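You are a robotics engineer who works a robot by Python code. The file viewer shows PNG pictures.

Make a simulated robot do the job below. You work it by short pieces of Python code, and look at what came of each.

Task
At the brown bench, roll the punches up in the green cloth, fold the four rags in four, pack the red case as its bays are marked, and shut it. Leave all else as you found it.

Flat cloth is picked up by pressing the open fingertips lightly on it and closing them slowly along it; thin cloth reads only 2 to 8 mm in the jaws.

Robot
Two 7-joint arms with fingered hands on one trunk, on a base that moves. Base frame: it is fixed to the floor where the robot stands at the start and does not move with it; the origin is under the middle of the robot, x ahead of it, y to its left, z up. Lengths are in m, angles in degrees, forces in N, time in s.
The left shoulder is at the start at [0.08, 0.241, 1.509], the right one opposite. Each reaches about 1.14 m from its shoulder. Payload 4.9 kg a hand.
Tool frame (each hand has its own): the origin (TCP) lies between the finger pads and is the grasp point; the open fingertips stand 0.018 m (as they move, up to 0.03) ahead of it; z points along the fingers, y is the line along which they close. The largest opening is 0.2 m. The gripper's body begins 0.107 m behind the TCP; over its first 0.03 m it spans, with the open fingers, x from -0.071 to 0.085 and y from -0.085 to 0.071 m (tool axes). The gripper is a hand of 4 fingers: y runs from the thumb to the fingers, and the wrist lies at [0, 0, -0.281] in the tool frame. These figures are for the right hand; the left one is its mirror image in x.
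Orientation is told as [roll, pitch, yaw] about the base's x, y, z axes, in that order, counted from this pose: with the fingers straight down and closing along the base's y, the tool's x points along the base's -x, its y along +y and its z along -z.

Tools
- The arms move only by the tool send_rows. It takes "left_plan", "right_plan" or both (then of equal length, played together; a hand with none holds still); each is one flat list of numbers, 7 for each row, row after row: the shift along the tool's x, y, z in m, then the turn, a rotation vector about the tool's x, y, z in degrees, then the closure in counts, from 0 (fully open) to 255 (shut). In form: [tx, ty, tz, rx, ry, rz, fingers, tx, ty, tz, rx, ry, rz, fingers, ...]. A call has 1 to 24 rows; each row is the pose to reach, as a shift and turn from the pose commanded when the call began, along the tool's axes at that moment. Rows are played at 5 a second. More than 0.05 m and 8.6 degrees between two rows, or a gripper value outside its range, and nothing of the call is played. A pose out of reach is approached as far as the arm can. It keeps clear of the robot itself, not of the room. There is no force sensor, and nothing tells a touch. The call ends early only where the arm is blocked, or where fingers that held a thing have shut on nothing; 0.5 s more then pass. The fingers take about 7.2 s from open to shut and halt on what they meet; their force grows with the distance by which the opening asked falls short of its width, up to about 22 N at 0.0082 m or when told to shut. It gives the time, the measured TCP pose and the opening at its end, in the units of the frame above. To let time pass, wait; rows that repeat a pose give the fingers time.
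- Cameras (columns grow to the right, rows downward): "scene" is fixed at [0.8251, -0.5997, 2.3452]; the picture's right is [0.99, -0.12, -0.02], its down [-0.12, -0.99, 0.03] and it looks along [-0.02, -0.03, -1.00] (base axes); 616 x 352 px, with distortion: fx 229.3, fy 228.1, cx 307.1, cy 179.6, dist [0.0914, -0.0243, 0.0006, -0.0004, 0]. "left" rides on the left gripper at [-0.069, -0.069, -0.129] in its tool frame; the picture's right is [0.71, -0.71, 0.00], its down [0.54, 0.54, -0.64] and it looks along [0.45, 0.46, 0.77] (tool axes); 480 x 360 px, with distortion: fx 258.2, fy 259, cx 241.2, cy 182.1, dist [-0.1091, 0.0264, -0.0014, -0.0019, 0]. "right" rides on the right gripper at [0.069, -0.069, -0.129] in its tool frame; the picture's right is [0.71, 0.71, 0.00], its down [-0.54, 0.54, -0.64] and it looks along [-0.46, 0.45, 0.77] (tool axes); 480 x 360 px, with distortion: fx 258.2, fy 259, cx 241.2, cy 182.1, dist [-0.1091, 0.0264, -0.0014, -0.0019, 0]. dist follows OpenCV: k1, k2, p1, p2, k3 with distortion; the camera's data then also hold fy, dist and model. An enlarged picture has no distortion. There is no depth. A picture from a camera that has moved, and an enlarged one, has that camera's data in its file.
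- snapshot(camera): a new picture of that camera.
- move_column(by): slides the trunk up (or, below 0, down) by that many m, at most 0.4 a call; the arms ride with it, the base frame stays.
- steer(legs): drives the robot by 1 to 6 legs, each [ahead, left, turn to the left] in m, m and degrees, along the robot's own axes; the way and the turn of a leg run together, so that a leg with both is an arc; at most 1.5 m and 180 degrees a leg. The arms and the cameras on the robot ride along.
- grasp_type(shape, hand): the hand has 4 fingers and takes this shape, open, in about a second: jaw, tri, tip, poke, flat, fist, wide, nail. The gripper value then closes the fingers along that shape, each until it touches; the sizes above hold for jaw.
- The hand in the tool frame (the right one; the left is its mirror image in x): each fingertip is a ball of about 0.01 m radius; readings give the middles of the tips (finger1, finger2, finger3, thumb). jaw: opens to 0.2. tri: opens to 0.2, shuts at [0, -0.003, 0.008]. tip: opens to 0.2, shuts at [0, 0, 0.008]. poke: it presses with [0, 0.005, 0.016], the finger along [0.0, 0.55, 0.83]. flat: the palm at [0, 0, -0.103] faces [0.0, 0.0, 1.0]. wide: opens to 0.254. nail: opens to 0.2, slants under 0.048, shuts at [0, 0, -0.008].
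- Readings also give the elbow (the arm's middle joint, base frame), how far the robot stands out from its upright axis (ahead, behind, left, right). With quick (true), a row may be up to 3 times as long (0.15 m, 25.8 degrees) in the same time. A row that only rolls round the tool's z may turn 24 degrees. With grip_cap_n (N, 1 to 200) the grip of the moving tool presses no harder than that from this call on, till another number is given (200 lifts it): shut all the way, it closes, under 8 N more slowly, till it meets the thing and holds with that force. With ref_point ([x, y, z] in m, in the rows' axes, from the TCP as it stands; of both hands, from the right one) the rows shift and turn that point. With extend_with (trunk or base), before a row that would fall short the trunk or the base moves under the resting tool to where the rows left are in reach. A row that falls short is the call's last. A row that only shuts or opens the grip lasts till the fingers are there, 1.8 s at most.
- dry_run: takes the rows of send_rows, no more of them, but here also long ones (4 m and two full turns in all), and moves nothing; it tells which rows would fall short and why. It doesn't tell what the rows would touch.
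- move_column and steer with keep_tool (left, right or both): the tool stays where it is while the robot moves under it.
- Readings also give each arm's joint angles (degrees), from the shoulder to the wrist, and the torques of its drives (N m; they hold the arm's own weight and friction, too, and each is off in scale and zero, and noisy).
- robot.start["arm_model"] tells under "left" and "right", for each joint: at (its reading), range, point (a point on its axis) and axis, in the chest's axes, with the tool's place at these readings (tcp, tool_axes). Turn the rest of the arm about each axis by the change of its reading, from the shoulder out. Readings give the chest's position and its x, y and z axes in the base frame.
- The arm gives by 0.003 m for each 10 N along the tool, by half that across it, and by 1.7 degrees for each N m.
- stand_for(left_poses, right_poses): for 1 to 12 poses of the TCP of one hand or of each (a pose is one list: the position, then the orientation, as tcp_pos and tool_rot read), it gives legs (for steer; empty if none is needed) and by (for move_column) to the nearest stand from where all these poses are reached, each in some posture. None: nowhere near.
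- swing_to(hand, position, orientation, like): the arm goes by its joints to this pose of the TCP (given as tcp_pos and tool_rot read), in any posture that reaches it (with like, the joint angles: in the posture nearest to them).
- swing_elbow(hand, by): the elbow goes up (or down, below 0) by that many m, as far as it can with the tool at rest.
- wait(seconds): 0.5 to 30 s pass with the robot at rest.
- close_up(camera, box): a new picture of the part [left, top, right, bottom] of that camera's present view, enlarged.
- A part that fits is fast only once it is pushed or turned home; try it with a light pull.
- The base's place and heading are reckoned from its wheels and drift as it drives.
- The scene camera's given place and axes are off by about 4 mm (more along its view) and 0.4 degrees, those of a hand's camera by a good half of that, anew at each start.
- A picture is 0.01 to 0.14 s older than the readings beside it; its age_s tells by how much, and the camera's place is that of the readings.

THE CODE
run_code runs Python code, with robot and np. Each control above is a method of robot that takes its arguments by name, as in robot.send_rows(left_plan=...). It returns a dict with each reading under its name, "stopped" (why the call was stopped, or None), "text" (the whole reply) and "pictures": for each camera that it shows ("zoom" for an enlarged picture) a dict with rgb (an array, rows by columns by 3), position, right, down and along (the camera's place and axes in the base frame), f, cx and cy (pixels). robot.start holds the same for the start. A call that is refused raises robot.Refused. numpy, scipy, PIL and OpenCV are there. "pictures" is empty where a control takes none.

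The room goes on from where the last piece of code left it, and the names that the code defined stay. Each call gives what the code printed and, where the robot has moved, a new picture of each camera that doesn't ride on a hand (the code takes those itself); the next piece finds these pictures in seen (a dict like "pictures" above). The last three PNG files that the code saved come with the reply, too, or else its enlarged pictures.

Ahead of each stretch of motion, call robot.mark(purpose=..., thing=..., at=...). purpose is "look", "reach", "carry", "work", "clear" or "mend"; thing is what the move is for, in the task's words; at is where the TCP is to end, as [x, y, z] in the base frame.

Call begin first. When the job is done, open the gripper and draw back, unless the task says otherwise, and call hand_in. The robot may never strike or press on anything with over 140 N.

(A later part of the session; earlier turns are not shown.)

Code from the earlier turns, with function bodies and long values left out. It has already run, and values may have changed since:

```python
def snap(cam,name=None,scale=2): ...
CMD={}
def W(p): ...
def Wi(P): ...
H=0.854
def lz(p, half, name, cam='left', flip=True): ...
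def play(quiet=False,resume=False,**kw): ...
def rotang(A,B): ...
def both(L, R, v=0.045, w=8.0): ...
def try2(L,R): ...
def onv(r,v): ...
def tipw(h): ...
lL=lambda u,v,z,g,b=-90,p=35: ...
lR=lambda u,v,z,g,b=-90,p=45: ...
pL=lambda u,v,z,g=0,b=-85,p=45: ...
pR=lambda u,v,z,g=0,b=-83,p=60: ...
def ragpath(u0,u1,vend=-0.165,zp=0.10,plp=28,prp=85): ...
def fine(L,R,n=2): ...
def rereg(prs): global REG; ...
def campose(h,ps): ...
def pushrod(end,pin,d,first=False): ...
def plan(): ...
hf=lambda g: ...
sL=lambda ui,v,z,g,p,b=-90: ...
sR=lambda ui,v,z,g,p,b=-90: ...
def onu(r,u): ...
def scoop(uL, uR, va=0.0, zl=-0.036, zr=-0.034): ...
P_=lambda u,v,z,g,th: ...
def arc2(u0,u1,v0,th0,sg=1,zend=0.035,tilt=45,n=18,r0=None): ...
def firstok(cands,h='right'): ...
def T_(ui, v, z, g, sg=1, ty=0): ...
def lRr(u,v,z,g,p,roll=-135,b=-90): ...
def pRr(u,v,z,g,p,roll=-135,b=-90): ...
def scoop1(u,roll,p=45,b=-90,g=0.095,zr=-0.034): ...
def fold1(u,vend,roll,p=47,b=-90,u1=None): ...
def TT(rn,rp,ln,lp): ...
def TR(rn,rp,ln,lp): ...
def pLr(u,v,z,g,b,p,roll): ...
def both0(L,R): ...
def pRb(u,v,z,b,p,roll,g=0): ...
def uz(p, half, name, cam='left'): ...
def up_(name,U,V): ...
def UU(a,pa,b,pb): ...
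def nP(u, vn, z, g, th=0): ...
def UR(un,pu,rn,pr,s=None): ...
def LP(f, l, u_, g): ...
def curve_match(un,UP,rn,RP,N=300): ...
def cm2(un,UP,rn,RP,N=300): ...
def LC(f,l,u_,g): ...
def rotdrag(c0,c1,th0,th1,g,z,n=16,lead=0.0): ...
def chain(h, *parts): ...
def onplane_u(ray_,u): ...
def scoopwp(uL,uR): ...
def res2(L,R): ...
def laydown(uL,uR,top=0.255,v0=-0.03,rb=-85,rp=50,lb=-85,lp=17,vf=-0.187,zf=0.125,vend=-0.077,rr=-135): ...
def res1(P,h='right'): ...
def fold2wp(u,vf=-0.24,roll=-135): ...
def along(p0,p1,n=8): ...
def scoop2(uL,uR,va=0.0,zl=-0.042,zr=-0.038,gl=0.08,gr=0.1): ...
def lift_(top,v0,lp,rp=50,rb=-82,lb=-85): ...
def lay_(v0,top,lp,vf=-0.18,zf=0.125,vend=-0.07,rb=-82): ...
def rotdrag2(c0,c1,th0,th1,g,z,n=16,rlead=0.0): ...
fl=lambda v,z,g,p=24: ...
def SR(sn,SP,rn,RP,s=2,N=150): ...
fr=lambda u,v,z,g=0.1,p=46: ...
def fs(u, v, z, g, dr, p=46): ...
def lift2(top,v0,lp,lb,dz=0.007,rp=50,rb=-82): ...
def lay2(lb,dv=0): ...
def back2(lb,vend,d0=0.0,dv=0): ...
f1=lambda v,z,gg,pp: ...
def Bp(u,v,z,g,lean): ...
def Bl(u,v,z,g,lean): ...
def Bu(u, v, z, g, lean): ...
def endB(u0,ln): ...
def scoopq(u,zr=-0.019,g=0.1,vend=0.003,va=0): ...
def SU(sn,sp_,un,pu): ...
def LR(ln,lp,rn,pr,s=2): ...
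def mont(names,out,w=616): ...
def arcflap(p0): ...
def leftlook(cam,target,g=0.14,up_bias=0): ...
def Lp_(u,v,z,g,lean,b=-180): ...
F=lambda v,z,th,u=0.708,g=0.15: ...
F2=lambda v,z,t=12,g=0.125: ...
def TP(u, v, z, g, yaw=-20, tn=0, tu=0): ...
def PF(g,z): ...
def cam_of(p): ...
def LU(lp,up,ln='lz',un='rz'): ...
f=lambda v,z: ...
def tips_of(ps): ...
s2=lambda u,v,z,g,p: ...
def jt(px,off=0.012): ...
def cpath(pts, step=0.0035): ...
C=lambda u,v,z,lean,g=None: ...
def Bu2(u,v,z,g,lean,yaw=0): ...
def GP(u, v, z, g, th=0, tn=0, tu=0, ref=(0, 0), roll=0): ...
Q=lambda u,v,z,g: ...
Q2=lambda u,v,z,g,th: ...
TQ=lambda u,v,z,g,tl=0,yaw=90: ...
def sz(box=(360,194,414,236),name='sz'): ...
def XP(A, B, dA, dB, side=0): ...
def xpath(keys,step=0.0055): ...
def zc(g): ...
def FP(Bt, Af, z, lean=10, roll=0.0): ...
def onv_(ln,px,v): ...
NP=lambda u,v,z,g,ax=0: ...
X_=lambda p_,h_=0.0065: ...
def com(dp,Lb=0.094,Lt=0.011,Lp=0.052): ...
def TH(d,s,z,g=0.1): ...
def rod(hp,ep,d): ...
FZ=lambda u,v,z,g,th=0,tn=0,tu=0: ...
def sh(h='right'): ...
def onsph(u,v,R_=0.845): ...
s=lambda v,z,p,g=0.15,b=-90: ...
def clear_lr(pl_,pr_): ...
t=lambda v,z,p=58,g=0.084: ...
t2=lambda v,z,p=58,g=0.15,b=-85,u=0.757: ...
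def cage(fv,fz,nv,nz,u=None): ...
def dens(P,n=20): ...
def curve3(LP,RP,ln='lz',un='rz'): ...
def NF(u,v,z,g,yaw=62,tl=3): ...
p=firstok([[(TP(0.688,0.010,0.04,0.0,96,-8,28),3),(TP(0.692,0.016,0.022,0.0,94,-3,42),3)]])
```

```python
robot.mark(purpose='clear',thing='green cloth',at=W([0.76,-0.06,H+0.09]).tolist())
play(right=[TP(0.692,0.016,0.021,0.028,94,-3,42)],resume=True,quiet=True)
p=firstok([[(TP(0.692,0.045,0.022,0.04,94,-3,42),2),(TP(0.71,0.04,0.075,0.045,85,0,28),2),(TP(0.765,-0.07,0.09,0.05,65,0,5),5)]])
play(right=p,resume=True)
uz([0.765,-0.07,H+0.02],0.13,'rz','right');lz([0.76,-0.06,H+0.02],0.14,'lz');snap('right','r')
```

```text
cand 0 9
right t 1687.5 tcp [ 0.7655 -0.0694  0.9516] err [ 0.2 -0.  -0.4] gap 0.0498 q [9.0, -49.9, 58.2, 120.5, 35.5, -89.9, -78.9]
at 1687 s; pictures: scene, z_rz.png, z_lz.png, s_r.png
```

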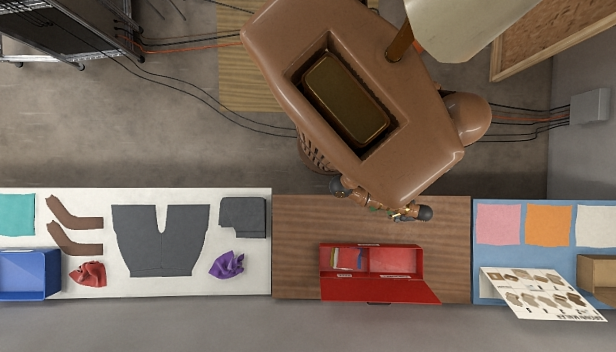

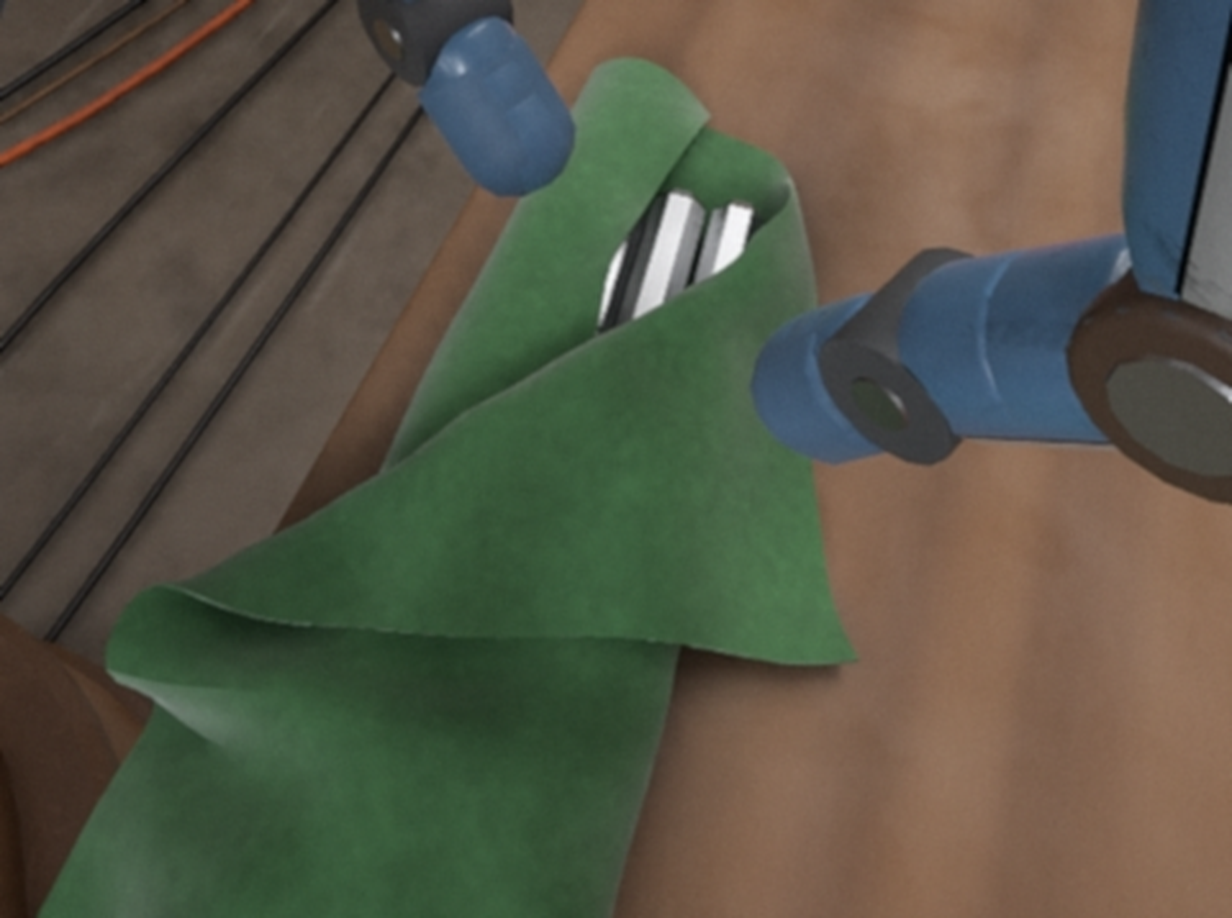

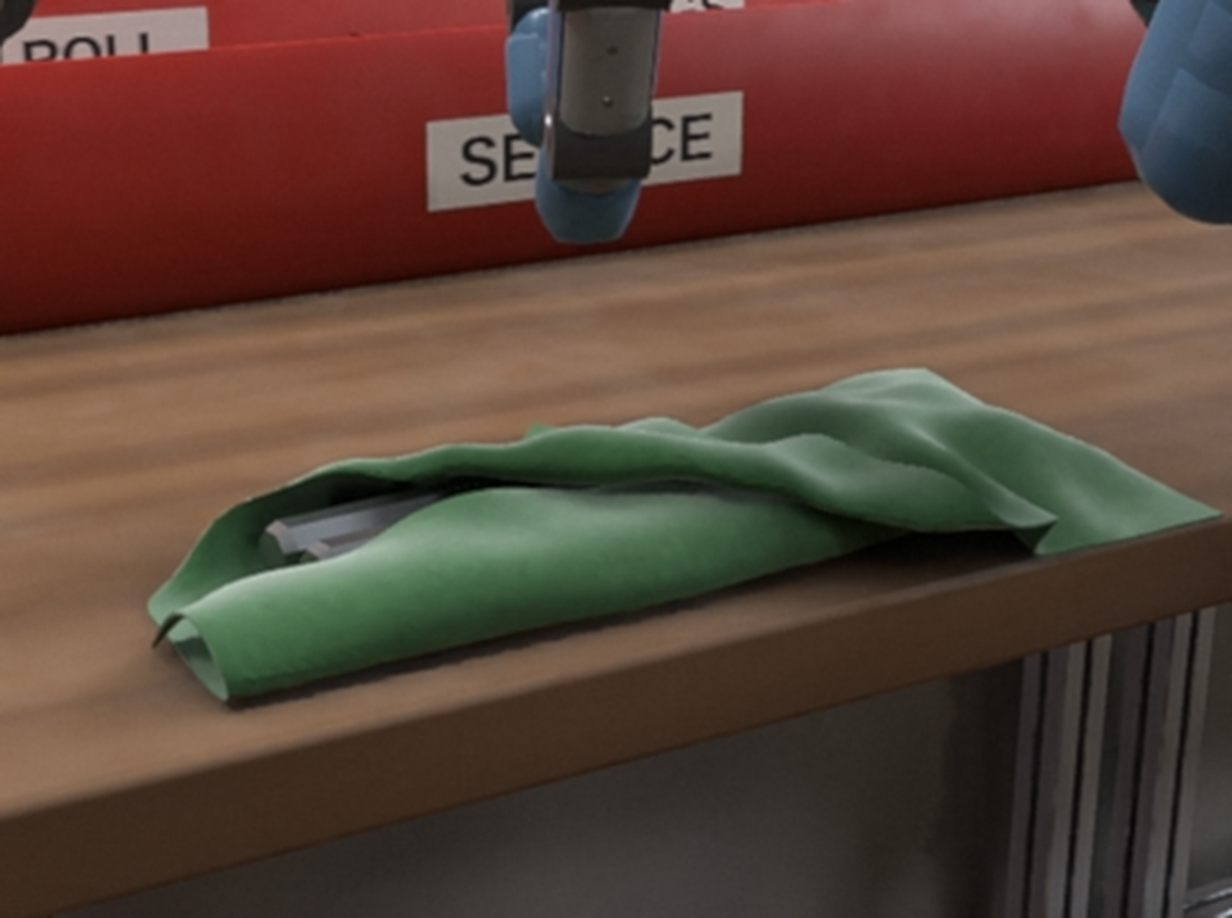

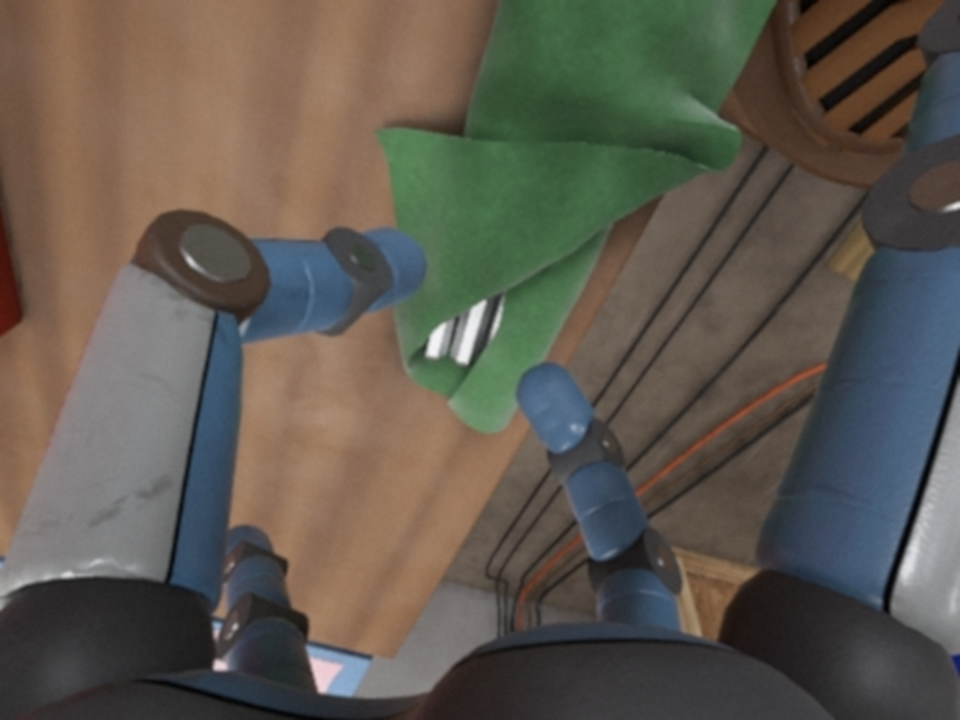

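```python
LU((530,427),(857,658));LU((1055,520),(108,665));LU((275,540),(738,222));LU((315,550),(682,210));LU((155,645),(708,120))
for p_,h_ in [((700,650),0.015),((560,636),0.028),((400,632),0.03),((250,620),0.025),((170,586),0.02),((280,533),0.02),((465,411),0.03),((650,312),0.03),((745,255),0.025),((790,185),0.01),((815,300),0.015),((815,490),0.012),((678,660),0.004),((650,780),0.004),((615,910),0.004)]:print(p_,X_(p_,h_).round(4))
z=robot.close_up(camera='left',box=[150,120,330,255])
lz([0.77,-0.12,H+0.015],0.07,'lz2')
```

```text
(530, 427) (857, 658) [ 0.7414 -0.1319  0.0052] 0.0018
(1055, 520) (108, 665) [0.6863 0.0079 0.0111] 0.0011
(275, 540) (738, 222) [ 0.8374 -0.0773  0.0084] 0.0005
(315, 550) (682, 210) [ 0.8344 -0.0623  0.0101] 0.0003
(155, 645) (708, 120) [ 0.8752 -0.0569 -0.0009] 0.0015
(700, 650) [ 0.7303 -0.1011]
(560, 636) [ 0.7201 -0.075 ]
(400, 632) [ 0.7098 -0.0472]
(250, 620) [ 0.7024 -0.0188]
(170, 586) [0.7029 0.001 ]
(280, 533) [ 0.7196 -0.0133]
(465, 411) [ 0.7537 -0.0392]
(650, 312) [ 0.7909 -0.0675]
(745, 255) [ 0.8174 -0.0831]
(790, 185) [ 0.8542 -0.0874]
(815, 300) [ 0.818  -0.1028]
(815, 490) [ 0.772 -0.115]
(678, 660) [ 0.7294 -0.0977]
(650, 780) [ 0.7068 -0.0996]
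(615, 910) [ 0.6849 -0.1006]
at 1687 s; pictures: z_lz2.png
```

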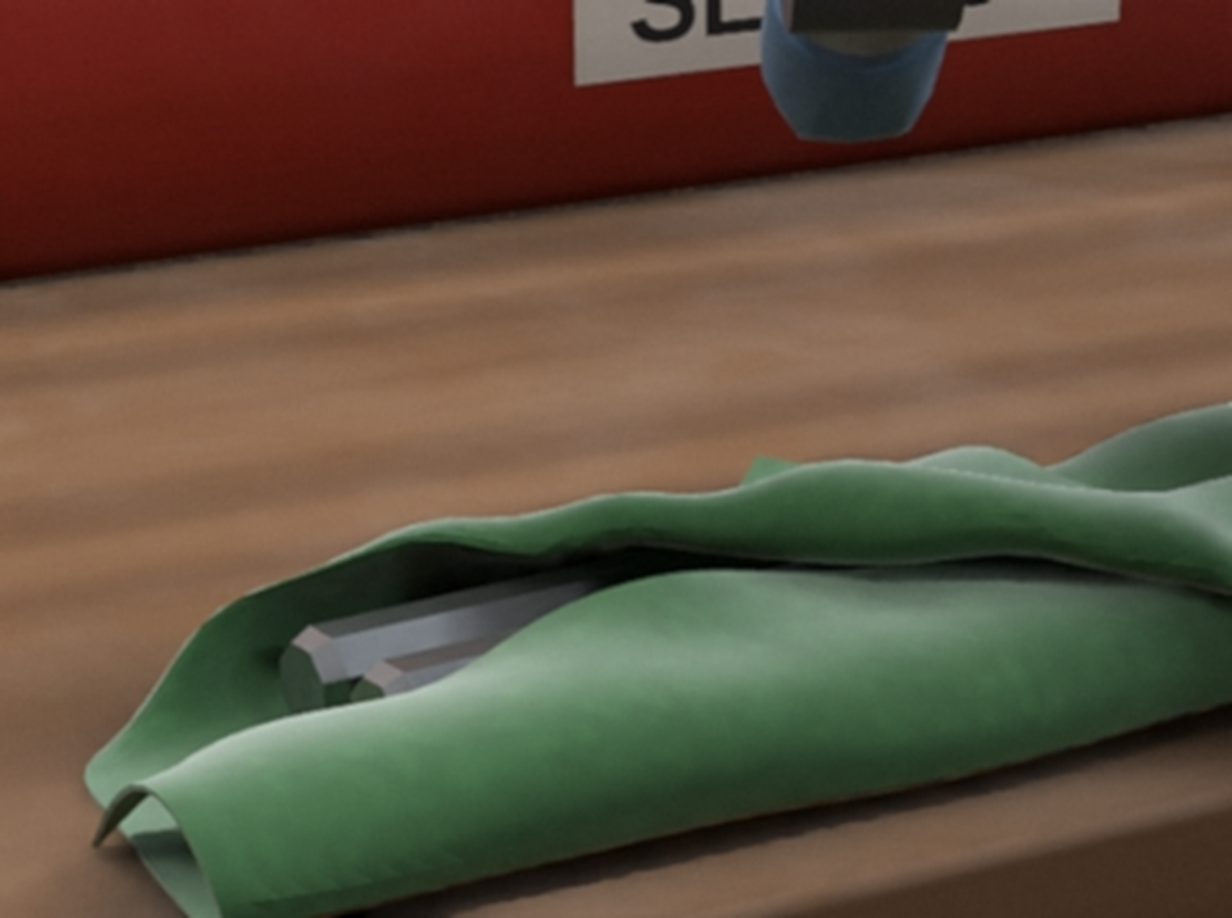

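```python
def TH(u,v,z,g,yaw=8,tl=-25):
    # (u,v,z): the thumb tip
    a=g/2+0.0085;y=np.radians(yaw);t_=np.radians(-tl)
    return TP(u+a*np.cos(t_)*np.cos(y),v+a*np.cos(t_)*np.sin(y),z+a*np.sin(t_),g,yaw,0,tl)
robot.mark(purpose='reach',thing='green cloth: right corner of the far flap',at=W([0.745,-0.113,H+0.02]).tolist())
p=firstok([[(TH(0.708,-0.119,0.04,0.04,15,-22),7),(TH(0.712,-0.1175,0.0085,0.036,8,-25),3)]])
print([(Wi(p[-1][0]+p[-1][1]@np.array([s_*0.143,0,-0.012]))-[0,0,H]).round(3) for s_ in (1,-1)],cam_of(p[-1]))
play(right=p,resume=True);print(tipw('right'))
uz([0.74,-0.11,H+0.012],0.06,'rz','right');lz([0.75,-0.11,H+0.015],0.08,'lz')
```

```text
cand 0 11
[array([0.708, 0.026, 0.038]), array([ 0.747, -0.257,  0.038])] (array([ 0.607, -0.063,  0.115]), array([ 0.79, -0.35, -0.51]))
right t 1692.3 tcp [ 0.7325 -0.1147  0.8812] err [ 0.  -0.1  0.3] gap 0.0351 q [13.7, -61.2, 51.8, 101.7, 70.6, -45.9, -50.3]
[[ 0.7085  0.0272  0.0354]
 [ 0.7581 -0.1109  0.0314]
 [ 0.7489 -0.2563  0.0364]
 [ 0.7134 -0.1172  0.0093]]
at 1692 s; pictures: scene, z_rz.png, z_lz.png
```

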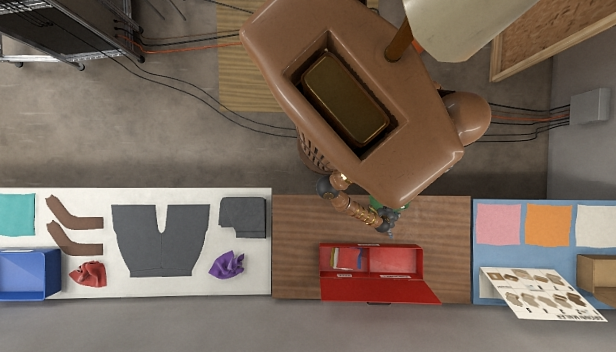

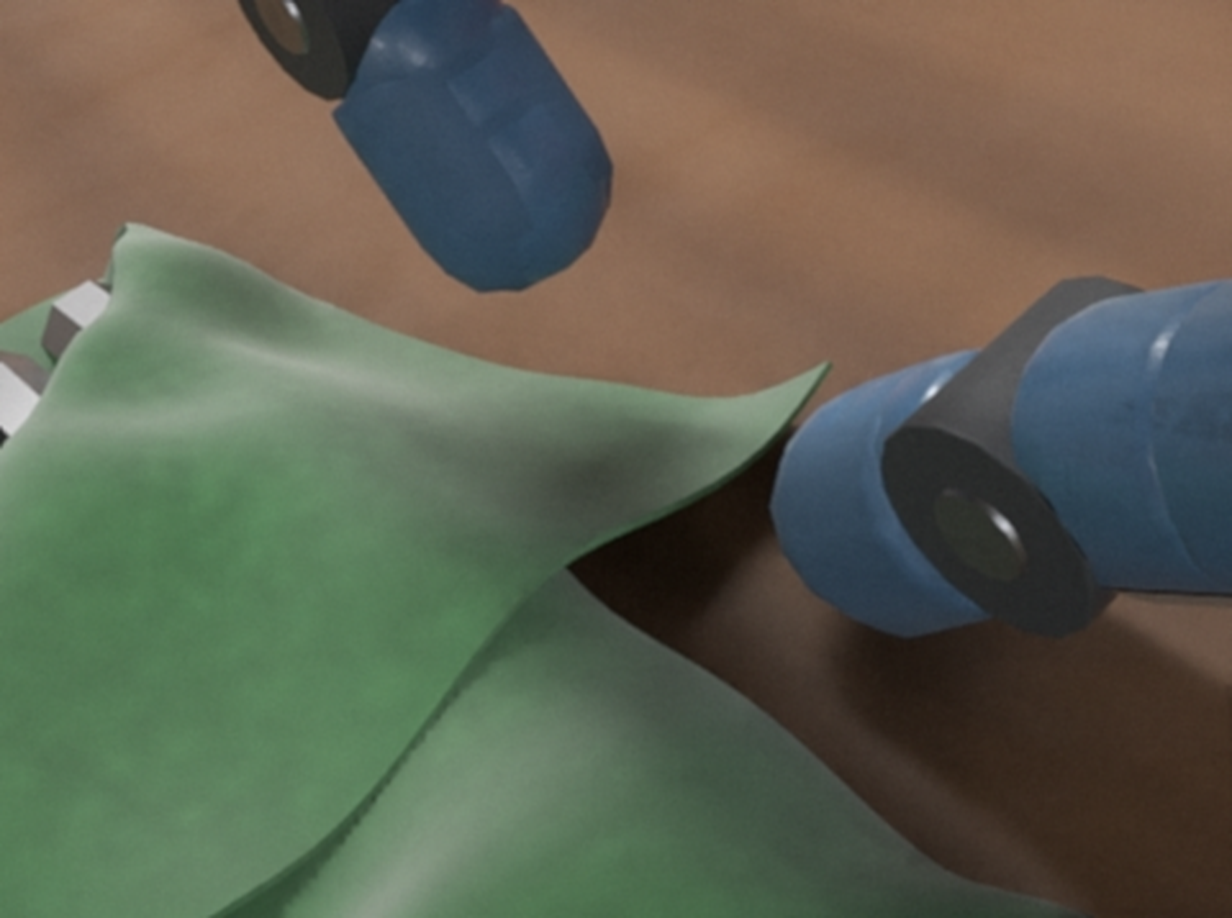

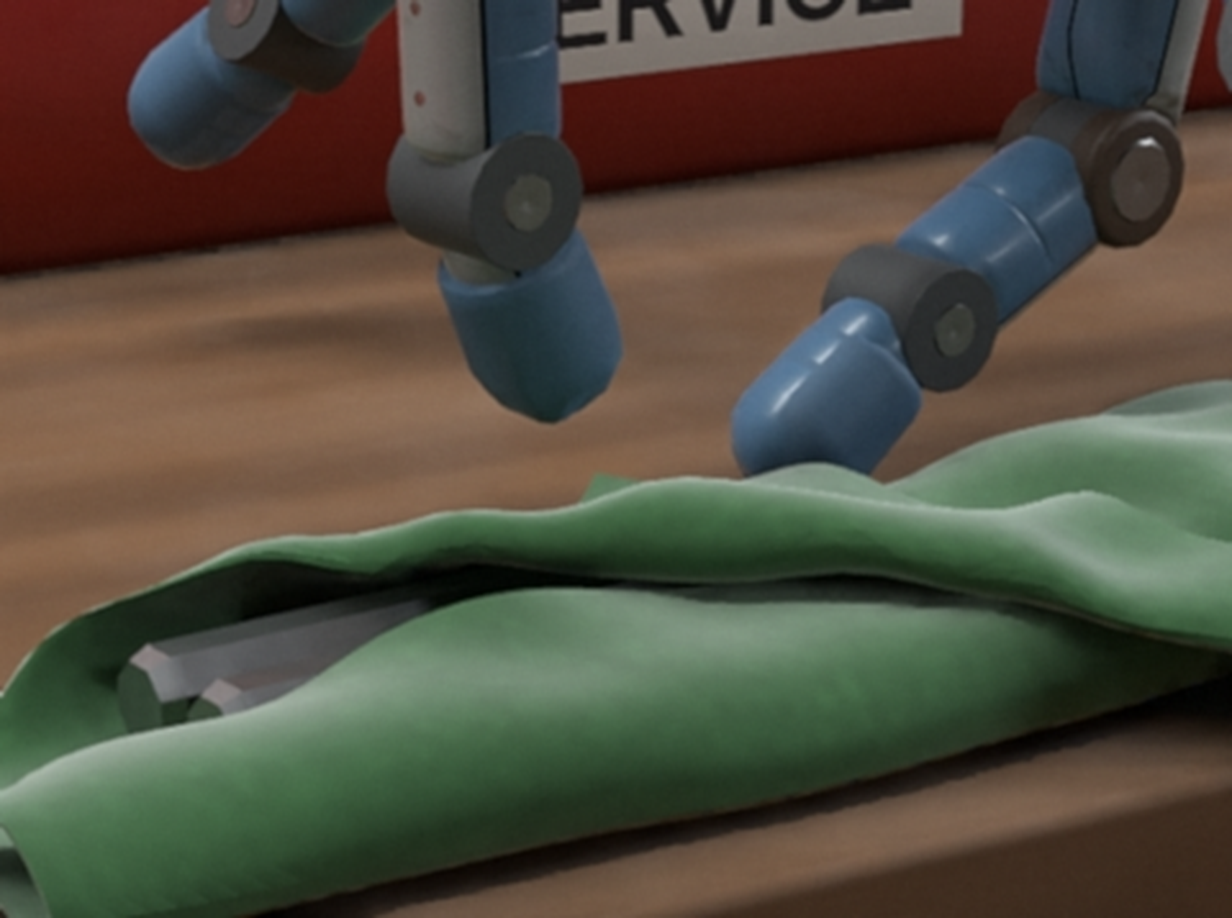

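```python
LU((597,476),(830,363))
for p_,u_ in [((830,363),0.7414),((780,433),0.738),((720,482),0.7355),((640,527),0.733),((568,566),0.7303),((470,660),0.727)]:
    o,d=up_('rz',*p_);o2=Wi(o+d);o=Wi(o);d=o2-o
    print(p_,[(o+d*(uu-o[0])/d[0]-[0,0,H]).round(4).tolist() for uu in (u_,u_-0.004)])
```

```text
(597, 476) (830, 363) [ 0.7382 -0.1348  0.0051] 0.0013
(830, 363) [[0.7414, -0.1369, 0.0038], [0.7374, -0.1347, 0.0071]]
(780, 433) [[0.738, -0.1268, 0.0027], [0.734, -0.1249, 0.0061]]
(720, 482) [[0.7355, -0.1174, 0.0041], [0.7315, -0.1157, 0.0076]]
(640, 527) [[0.733, -0.1068, 0.0075], [0.729, -0.1054, 0.0109]]
(568, 566) [[0.7303, -0.0979, 0.011], [0.7263, -0.0967, 0.0143]]
(470, 660) [[0.727, -0.0852, 0.0114], [0.723, -0.0845, 0.0148]]
at 1692 s; pictures: none, as the robot has not moved
```

```python
p=firstok([[(TH(0.718,-0.1115,0.007,0.032,8,-24),2),(TH(0.730,-0.110,0.007,0.02,8,-20),3),(TH(0.735,-0.1095,0.007,0.008,8,-16),3)]])
play(right=p,resume=True,quiet=True);print(tipw('right'))
play(right=[TH(0.737,-0.1095,0.0075,0.0,8,-16)],grip_cap_n=20,resume=True);print(tipw('right'))
robot.mark(purpose='work',thing='green cloth: right corner of the far flap over the punches',at=W([0.843,0.022,H+0.035]).tolist())
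p=firstok([[(TP(0.747,-0.108,0.022,0.0,8,0,-16),2),(TP(0.753,-0.102,0.045,0.0,15,0,-12),2)]])
play(right=p,resume=True)
uz([0.755,-0.09,H+0.03],0.09,'rz','right');lz([0.76,-0.07,H+0.03],0.12,'lz')
```

```text
cand 0 8
[[ 0.7218  0.0322  0.0295]
 [ 0.7585 -0.1068  0.0168]
 [ 0.7621 -0.252   0.0294]
 [ 0.7372 -0.1091  0.0095]]
right t 1695.3 tcp [ 0.7426 -0.109   0.8716] err [-0.4 -0.3  0.1] gap 0.0 q [14.6, -53.7, 55.9, 103.7, 55.6, -60.3, -42.5]
[[ 0.7195  0.0329  0.0294]
 [ 0.7553 -0.1073  0.0132]
 [ 0.7597 -0.2494  0.0262]
 [ 0.7361 -0.1101  0.0076]]
cand 0 4
right t 1696.8 tcp [ 0.7514 -0.1027  0.9065] err [-0.  -0.3 -0.3] gap 0.0 q [14.0, -52.5, 59.3, 109.0, 52.2, -70.2, -44.9]
at 1697 s; pictures: scene, z_rz.png, z_lz.png
```

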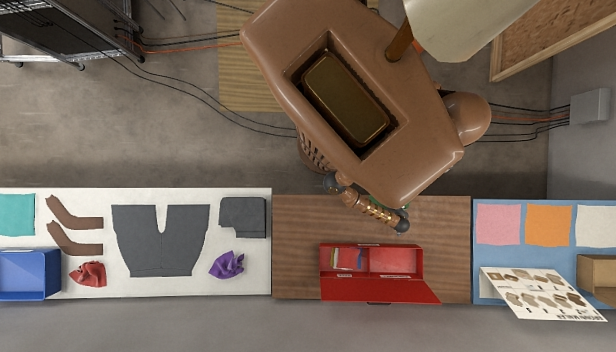

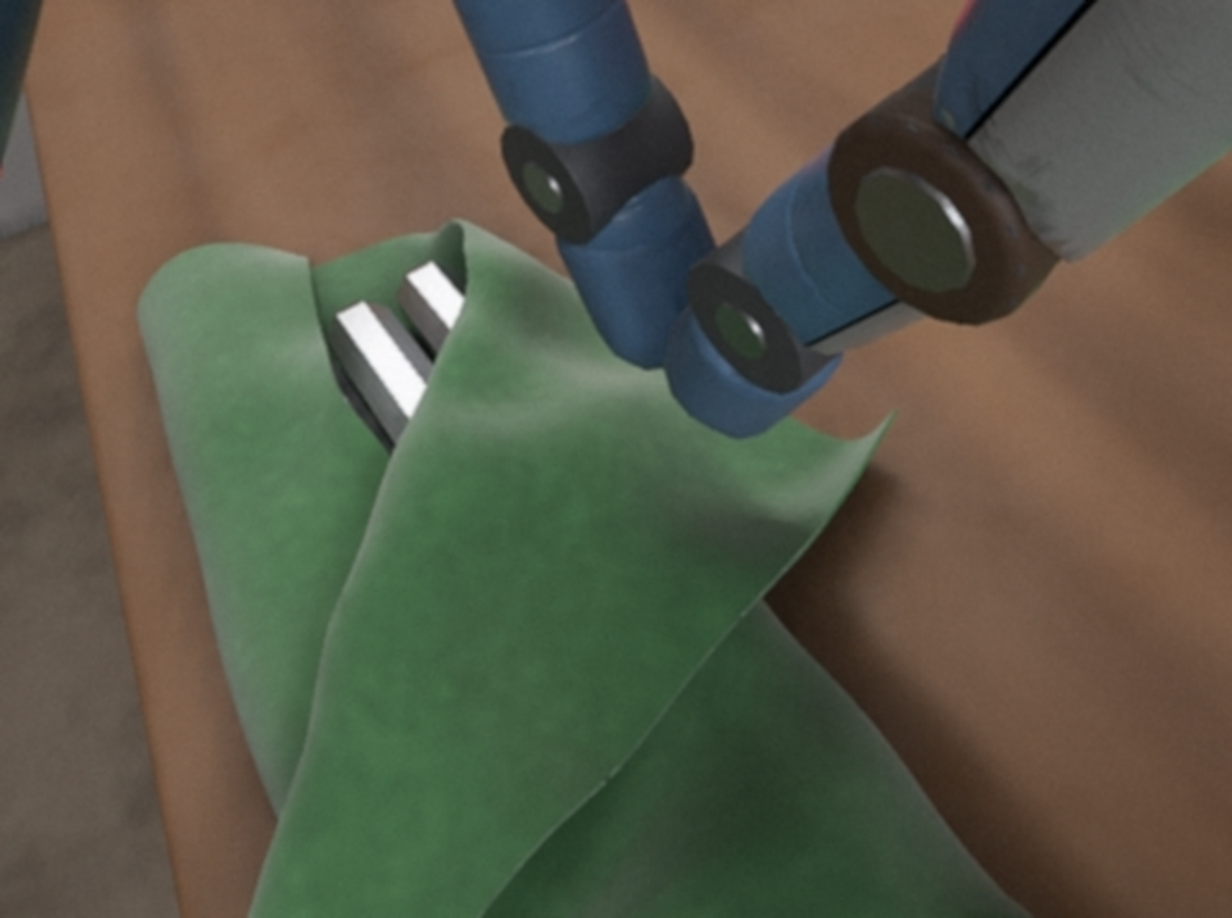

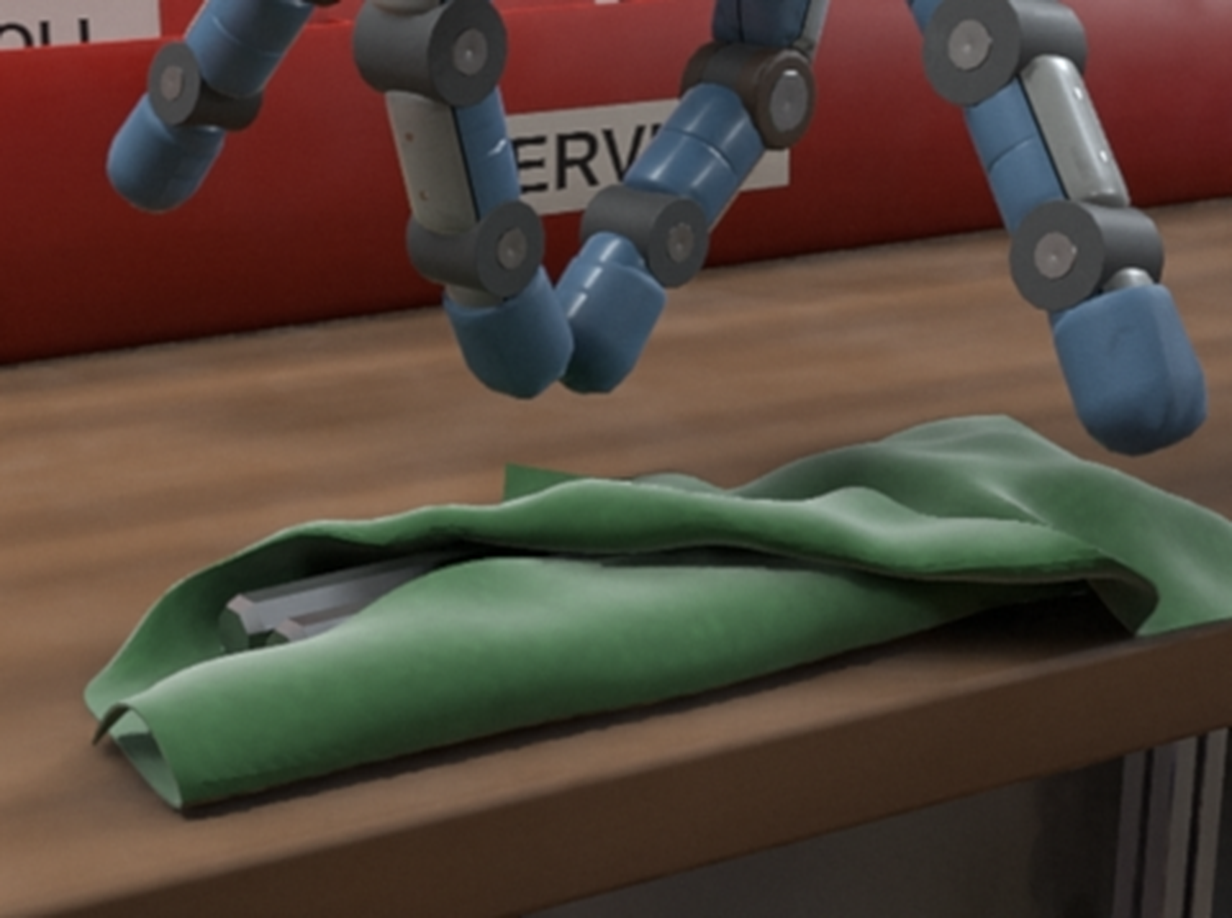

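```python
T_=LU((507,464),(896,410))
for p_,u_ in [((850,500),0.738),((810,550),0.735),((765,598),0.731)]:
    o,d=up_('rz',*p_);o2=Wi(o+d);o=Wi(o);d=o2-o
    print(p_,[(o+d*(uu-o[0])/d[0]-[0,0,H]).round(4).tolist() for uu in (u_,u_-0.004)])
for p_ in [(850,441),(790,421),(640,370)]:print(p_,X_(p_,0.008).round(4))
```

```text
(507, 464) (896, 410) [ 0.7474 -0.1353  0.0106] 0.0016
(850, 500) [[0.738, -0.1193, 0.0109], [0.734, -0.1169, 0.0172]]
(810, 550) [[0.735, -0.1095, 0.009], [0.731, -0.1074, 0.0156]]
(765, 598) [[0.731, -0.0987, 0.0104], [0.727, -0.097, 0.0172]]
(850, 441) [ 0.7499 -0.1276]
(790, 421) [ 0.7597 -0.1217]
(640, 370) [ 0.787  -0.1057]
at 1697 s; pictures: none, as the robot has not moved
```

```python
robot.mark(purpose='reach',thing='green cloth: right corner of the far flap',at=W([0.75,-0.122,H+0.016]).tolist())
p=firstok([[(NF(0.752,-0.112,0.04,0.032,80,-2),9),(NF(0.752,-0.111,0.0075,0.03,80,-2),3)]])
play(right=p,resume=True);print(tipw('right'))
uz([0.748,-0.128,H+0.01],0.06,'rz','right');lz([0.75,-0.11,H+0.015],0.08,'lz')
```

```text
cand 0 12
right t 1700.3 tcp [ 0.7475 -0.1344  0.8701] err [-0.4  0.   0.6] gap 0.0309 q [2.6, -51.6, 61.9, 100.3, 47.4, -75.8, -104.6]
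[[ 0.6037 -0.1085  0.0292]
 [ 0.752  -0.1095  0.0085]
 [ 0.8893 -0.1596  0.0268]
 [ 0.7439 -0.1572  0.0071]]
at 1700 s; pictures: scene, z_rz.png, z_lz.png
```

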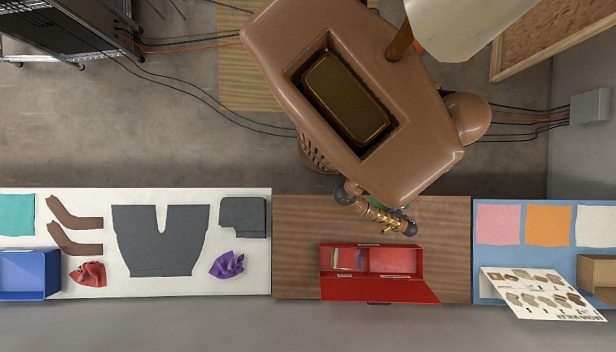

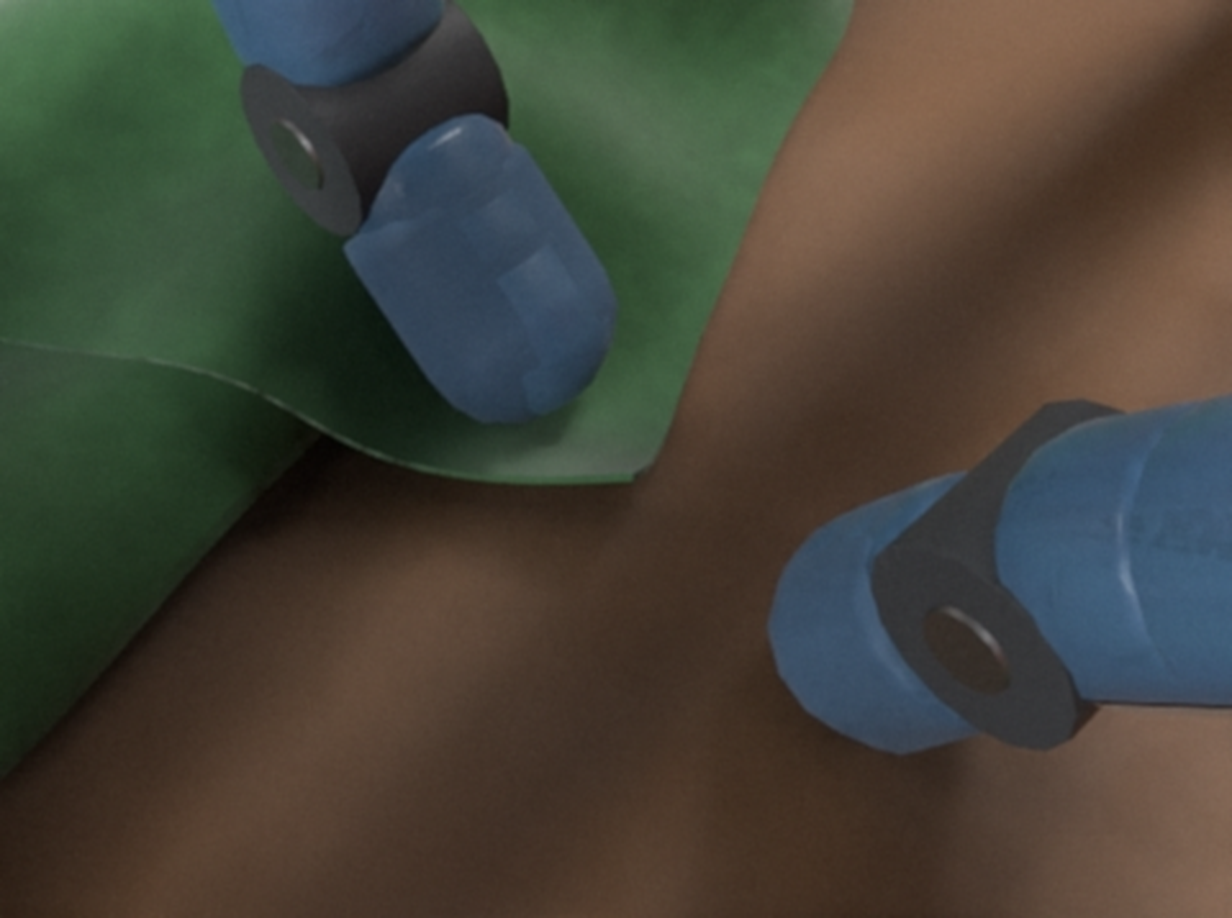

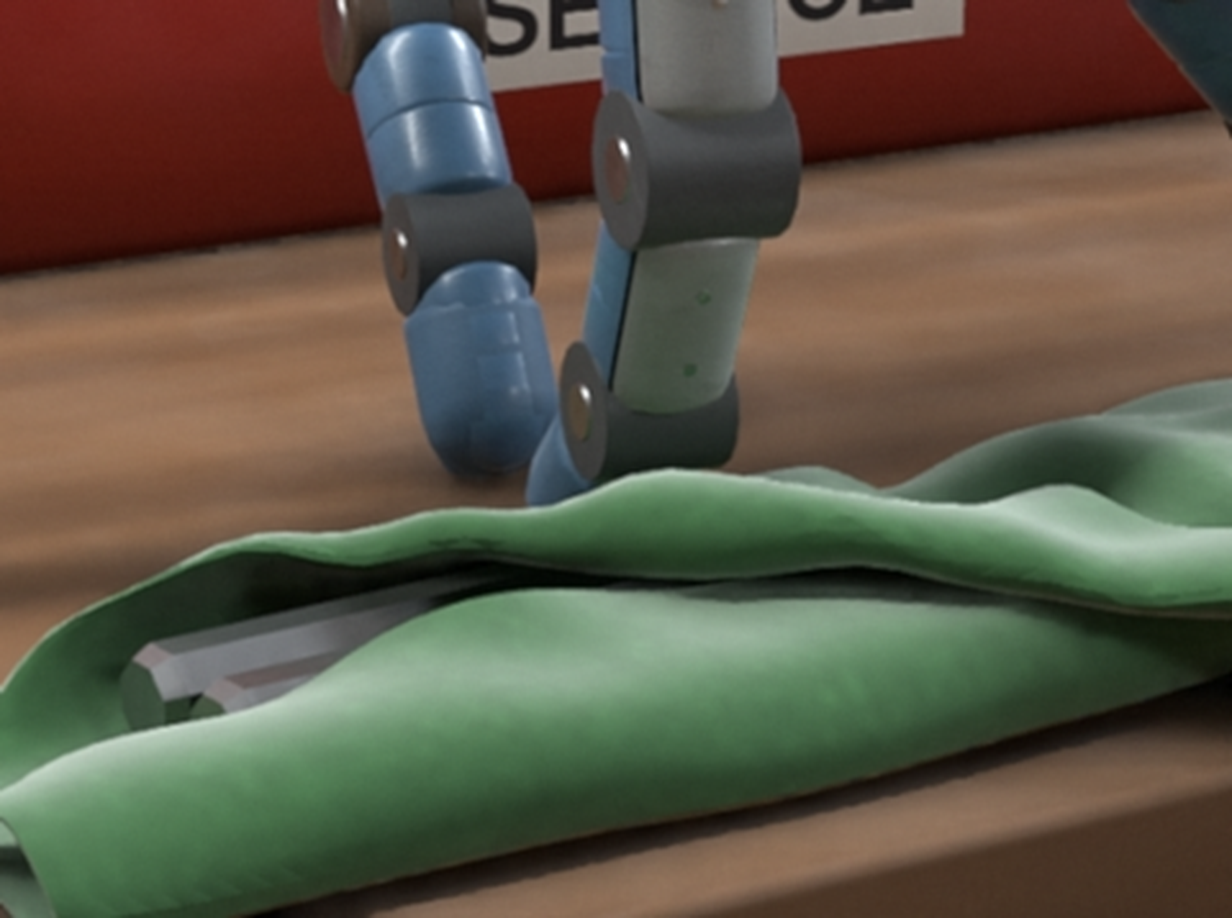

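```python
p=firstok([[(TH(0.7465,-0.143,0.0068,0.016,80,-5),3),(TH(0.748,-0.134,0.0068,0.006,80,-12),3)]])
play(right=p,resume=True,quiet=True);print(tipw('right'))
play(right=[TH(0.7485,-0.130,0.0072,0.0,80,-15)],grip_cap_n=20,resume=True);print(tipw('right'))
robot.mark(purpose='work',thing='green cloth: right corner of the far flap over the punches',at=W([0.843,0.022,H+0.035]).tolist())
p=firstok([[(TP(0.751,-0.119,0.022,0.0,78,0,-12),2),(TP(0.756,-0.11,0.045,0.0,74,0,-8),2)]])
play(right=p,resume=True)
uz([0.755,-0.10,H+0.03],0.09,'rz','right');lz([0.76,-0.07,H+0.03],0.12,'lz')
```

```text
cand 0 6
[[ 0.6123 -0.102   0.0253]
 [ 0.7508 -0.1207  0.0166]
 [ 0.8878 -0.1513  0.0264]
 [ 0.749  -0.1337  0.011 ]]
right t 1702.9 tcp [ 0.7498 -0.1248  0.8718] err [ 0.1 -0.8  0.7] gap 0.0 q [-0.8, -51.2, 67.2, 92.6, 62.2, -79.3, -113.4]
[[ 0.6055 -0.1028  0.0306]
 [ 0.7515 -0.1135  0.0096]
 [ 0.8934 -0.153   0.0313]
 [ 0.7487 -0.1294  0.0072]]
cand 0 4
right t 1704.5 tcp [ 0.7555 -0.1118  0.9069] err [-0.3 -0.7 -0. ] gap 0.0 q [3.8, -52.2, 64.6, 104.1, 54.2, -80.7, -99.8]
at 1705 s; pictures: scene, z_rz.png, z_lz.png
```

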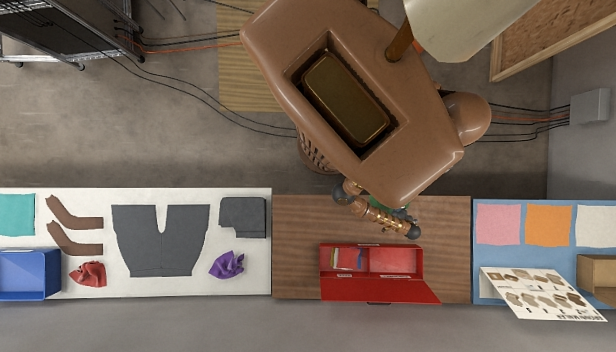

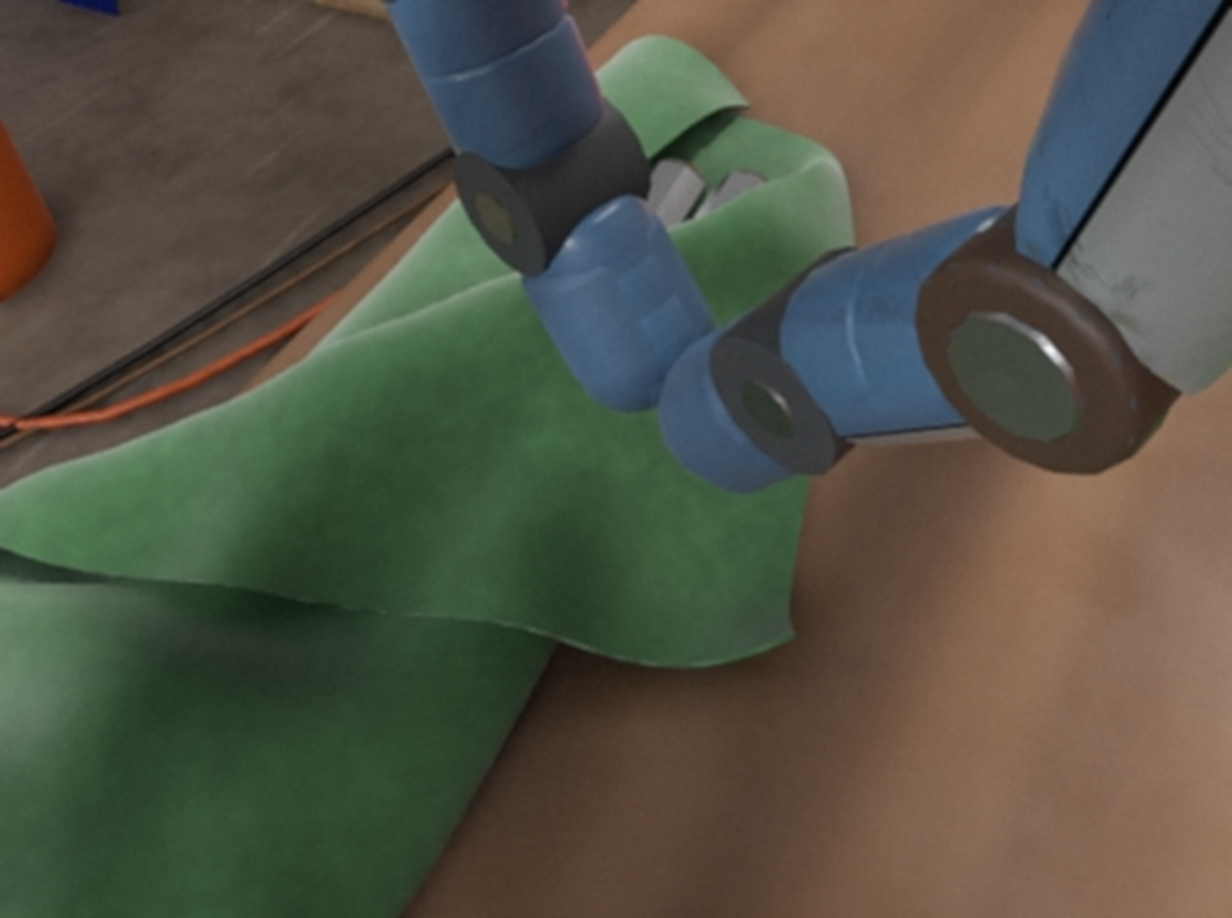

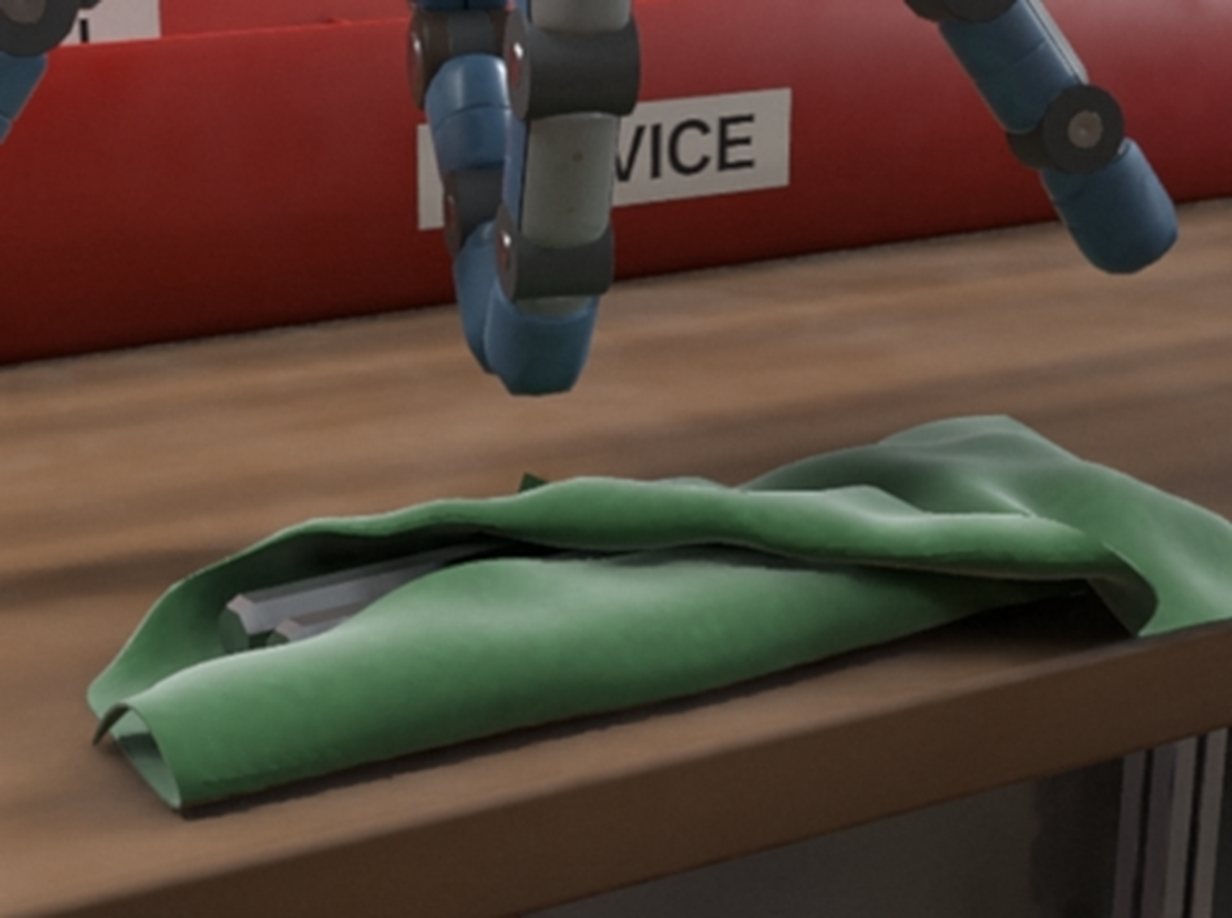

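```python
robot.mark(purpose='reach',thing='green cloth: right lapel of the far flap',at=W([0.77,-0.082,H+0.036]).tolist())
p=firstok([[(TP(0.769,-0.083,0.052,0.057,2,0,0),11)]])
play(right=p,resume=True);print(tipw('right'))
uz([0.77,-0.08,H+0.02],0.09,'rz','right');lz([0.77,-0.07,H+0.025],0.10,'lz')
```

```text
cand 0 11
right t 1707.3 tcp [ 0.7687 -0.0832  0.9136] err [-0.3 -0.1 -0.4] gap 0.0561 q [13.1, -42.2, 61.8, 112.6, 36.1, -89.1, -27.3]
[[ 0.7638  0.0631  0.0707]
 [ 0.807  -0.0817  0.0524]
 [ 0.7738 -0.2298  0.0726]
 [ 0.7309 -0.0846  0.0523]]
at 1707 s; pictures: scene, z_rz.png, z_lz.png
```

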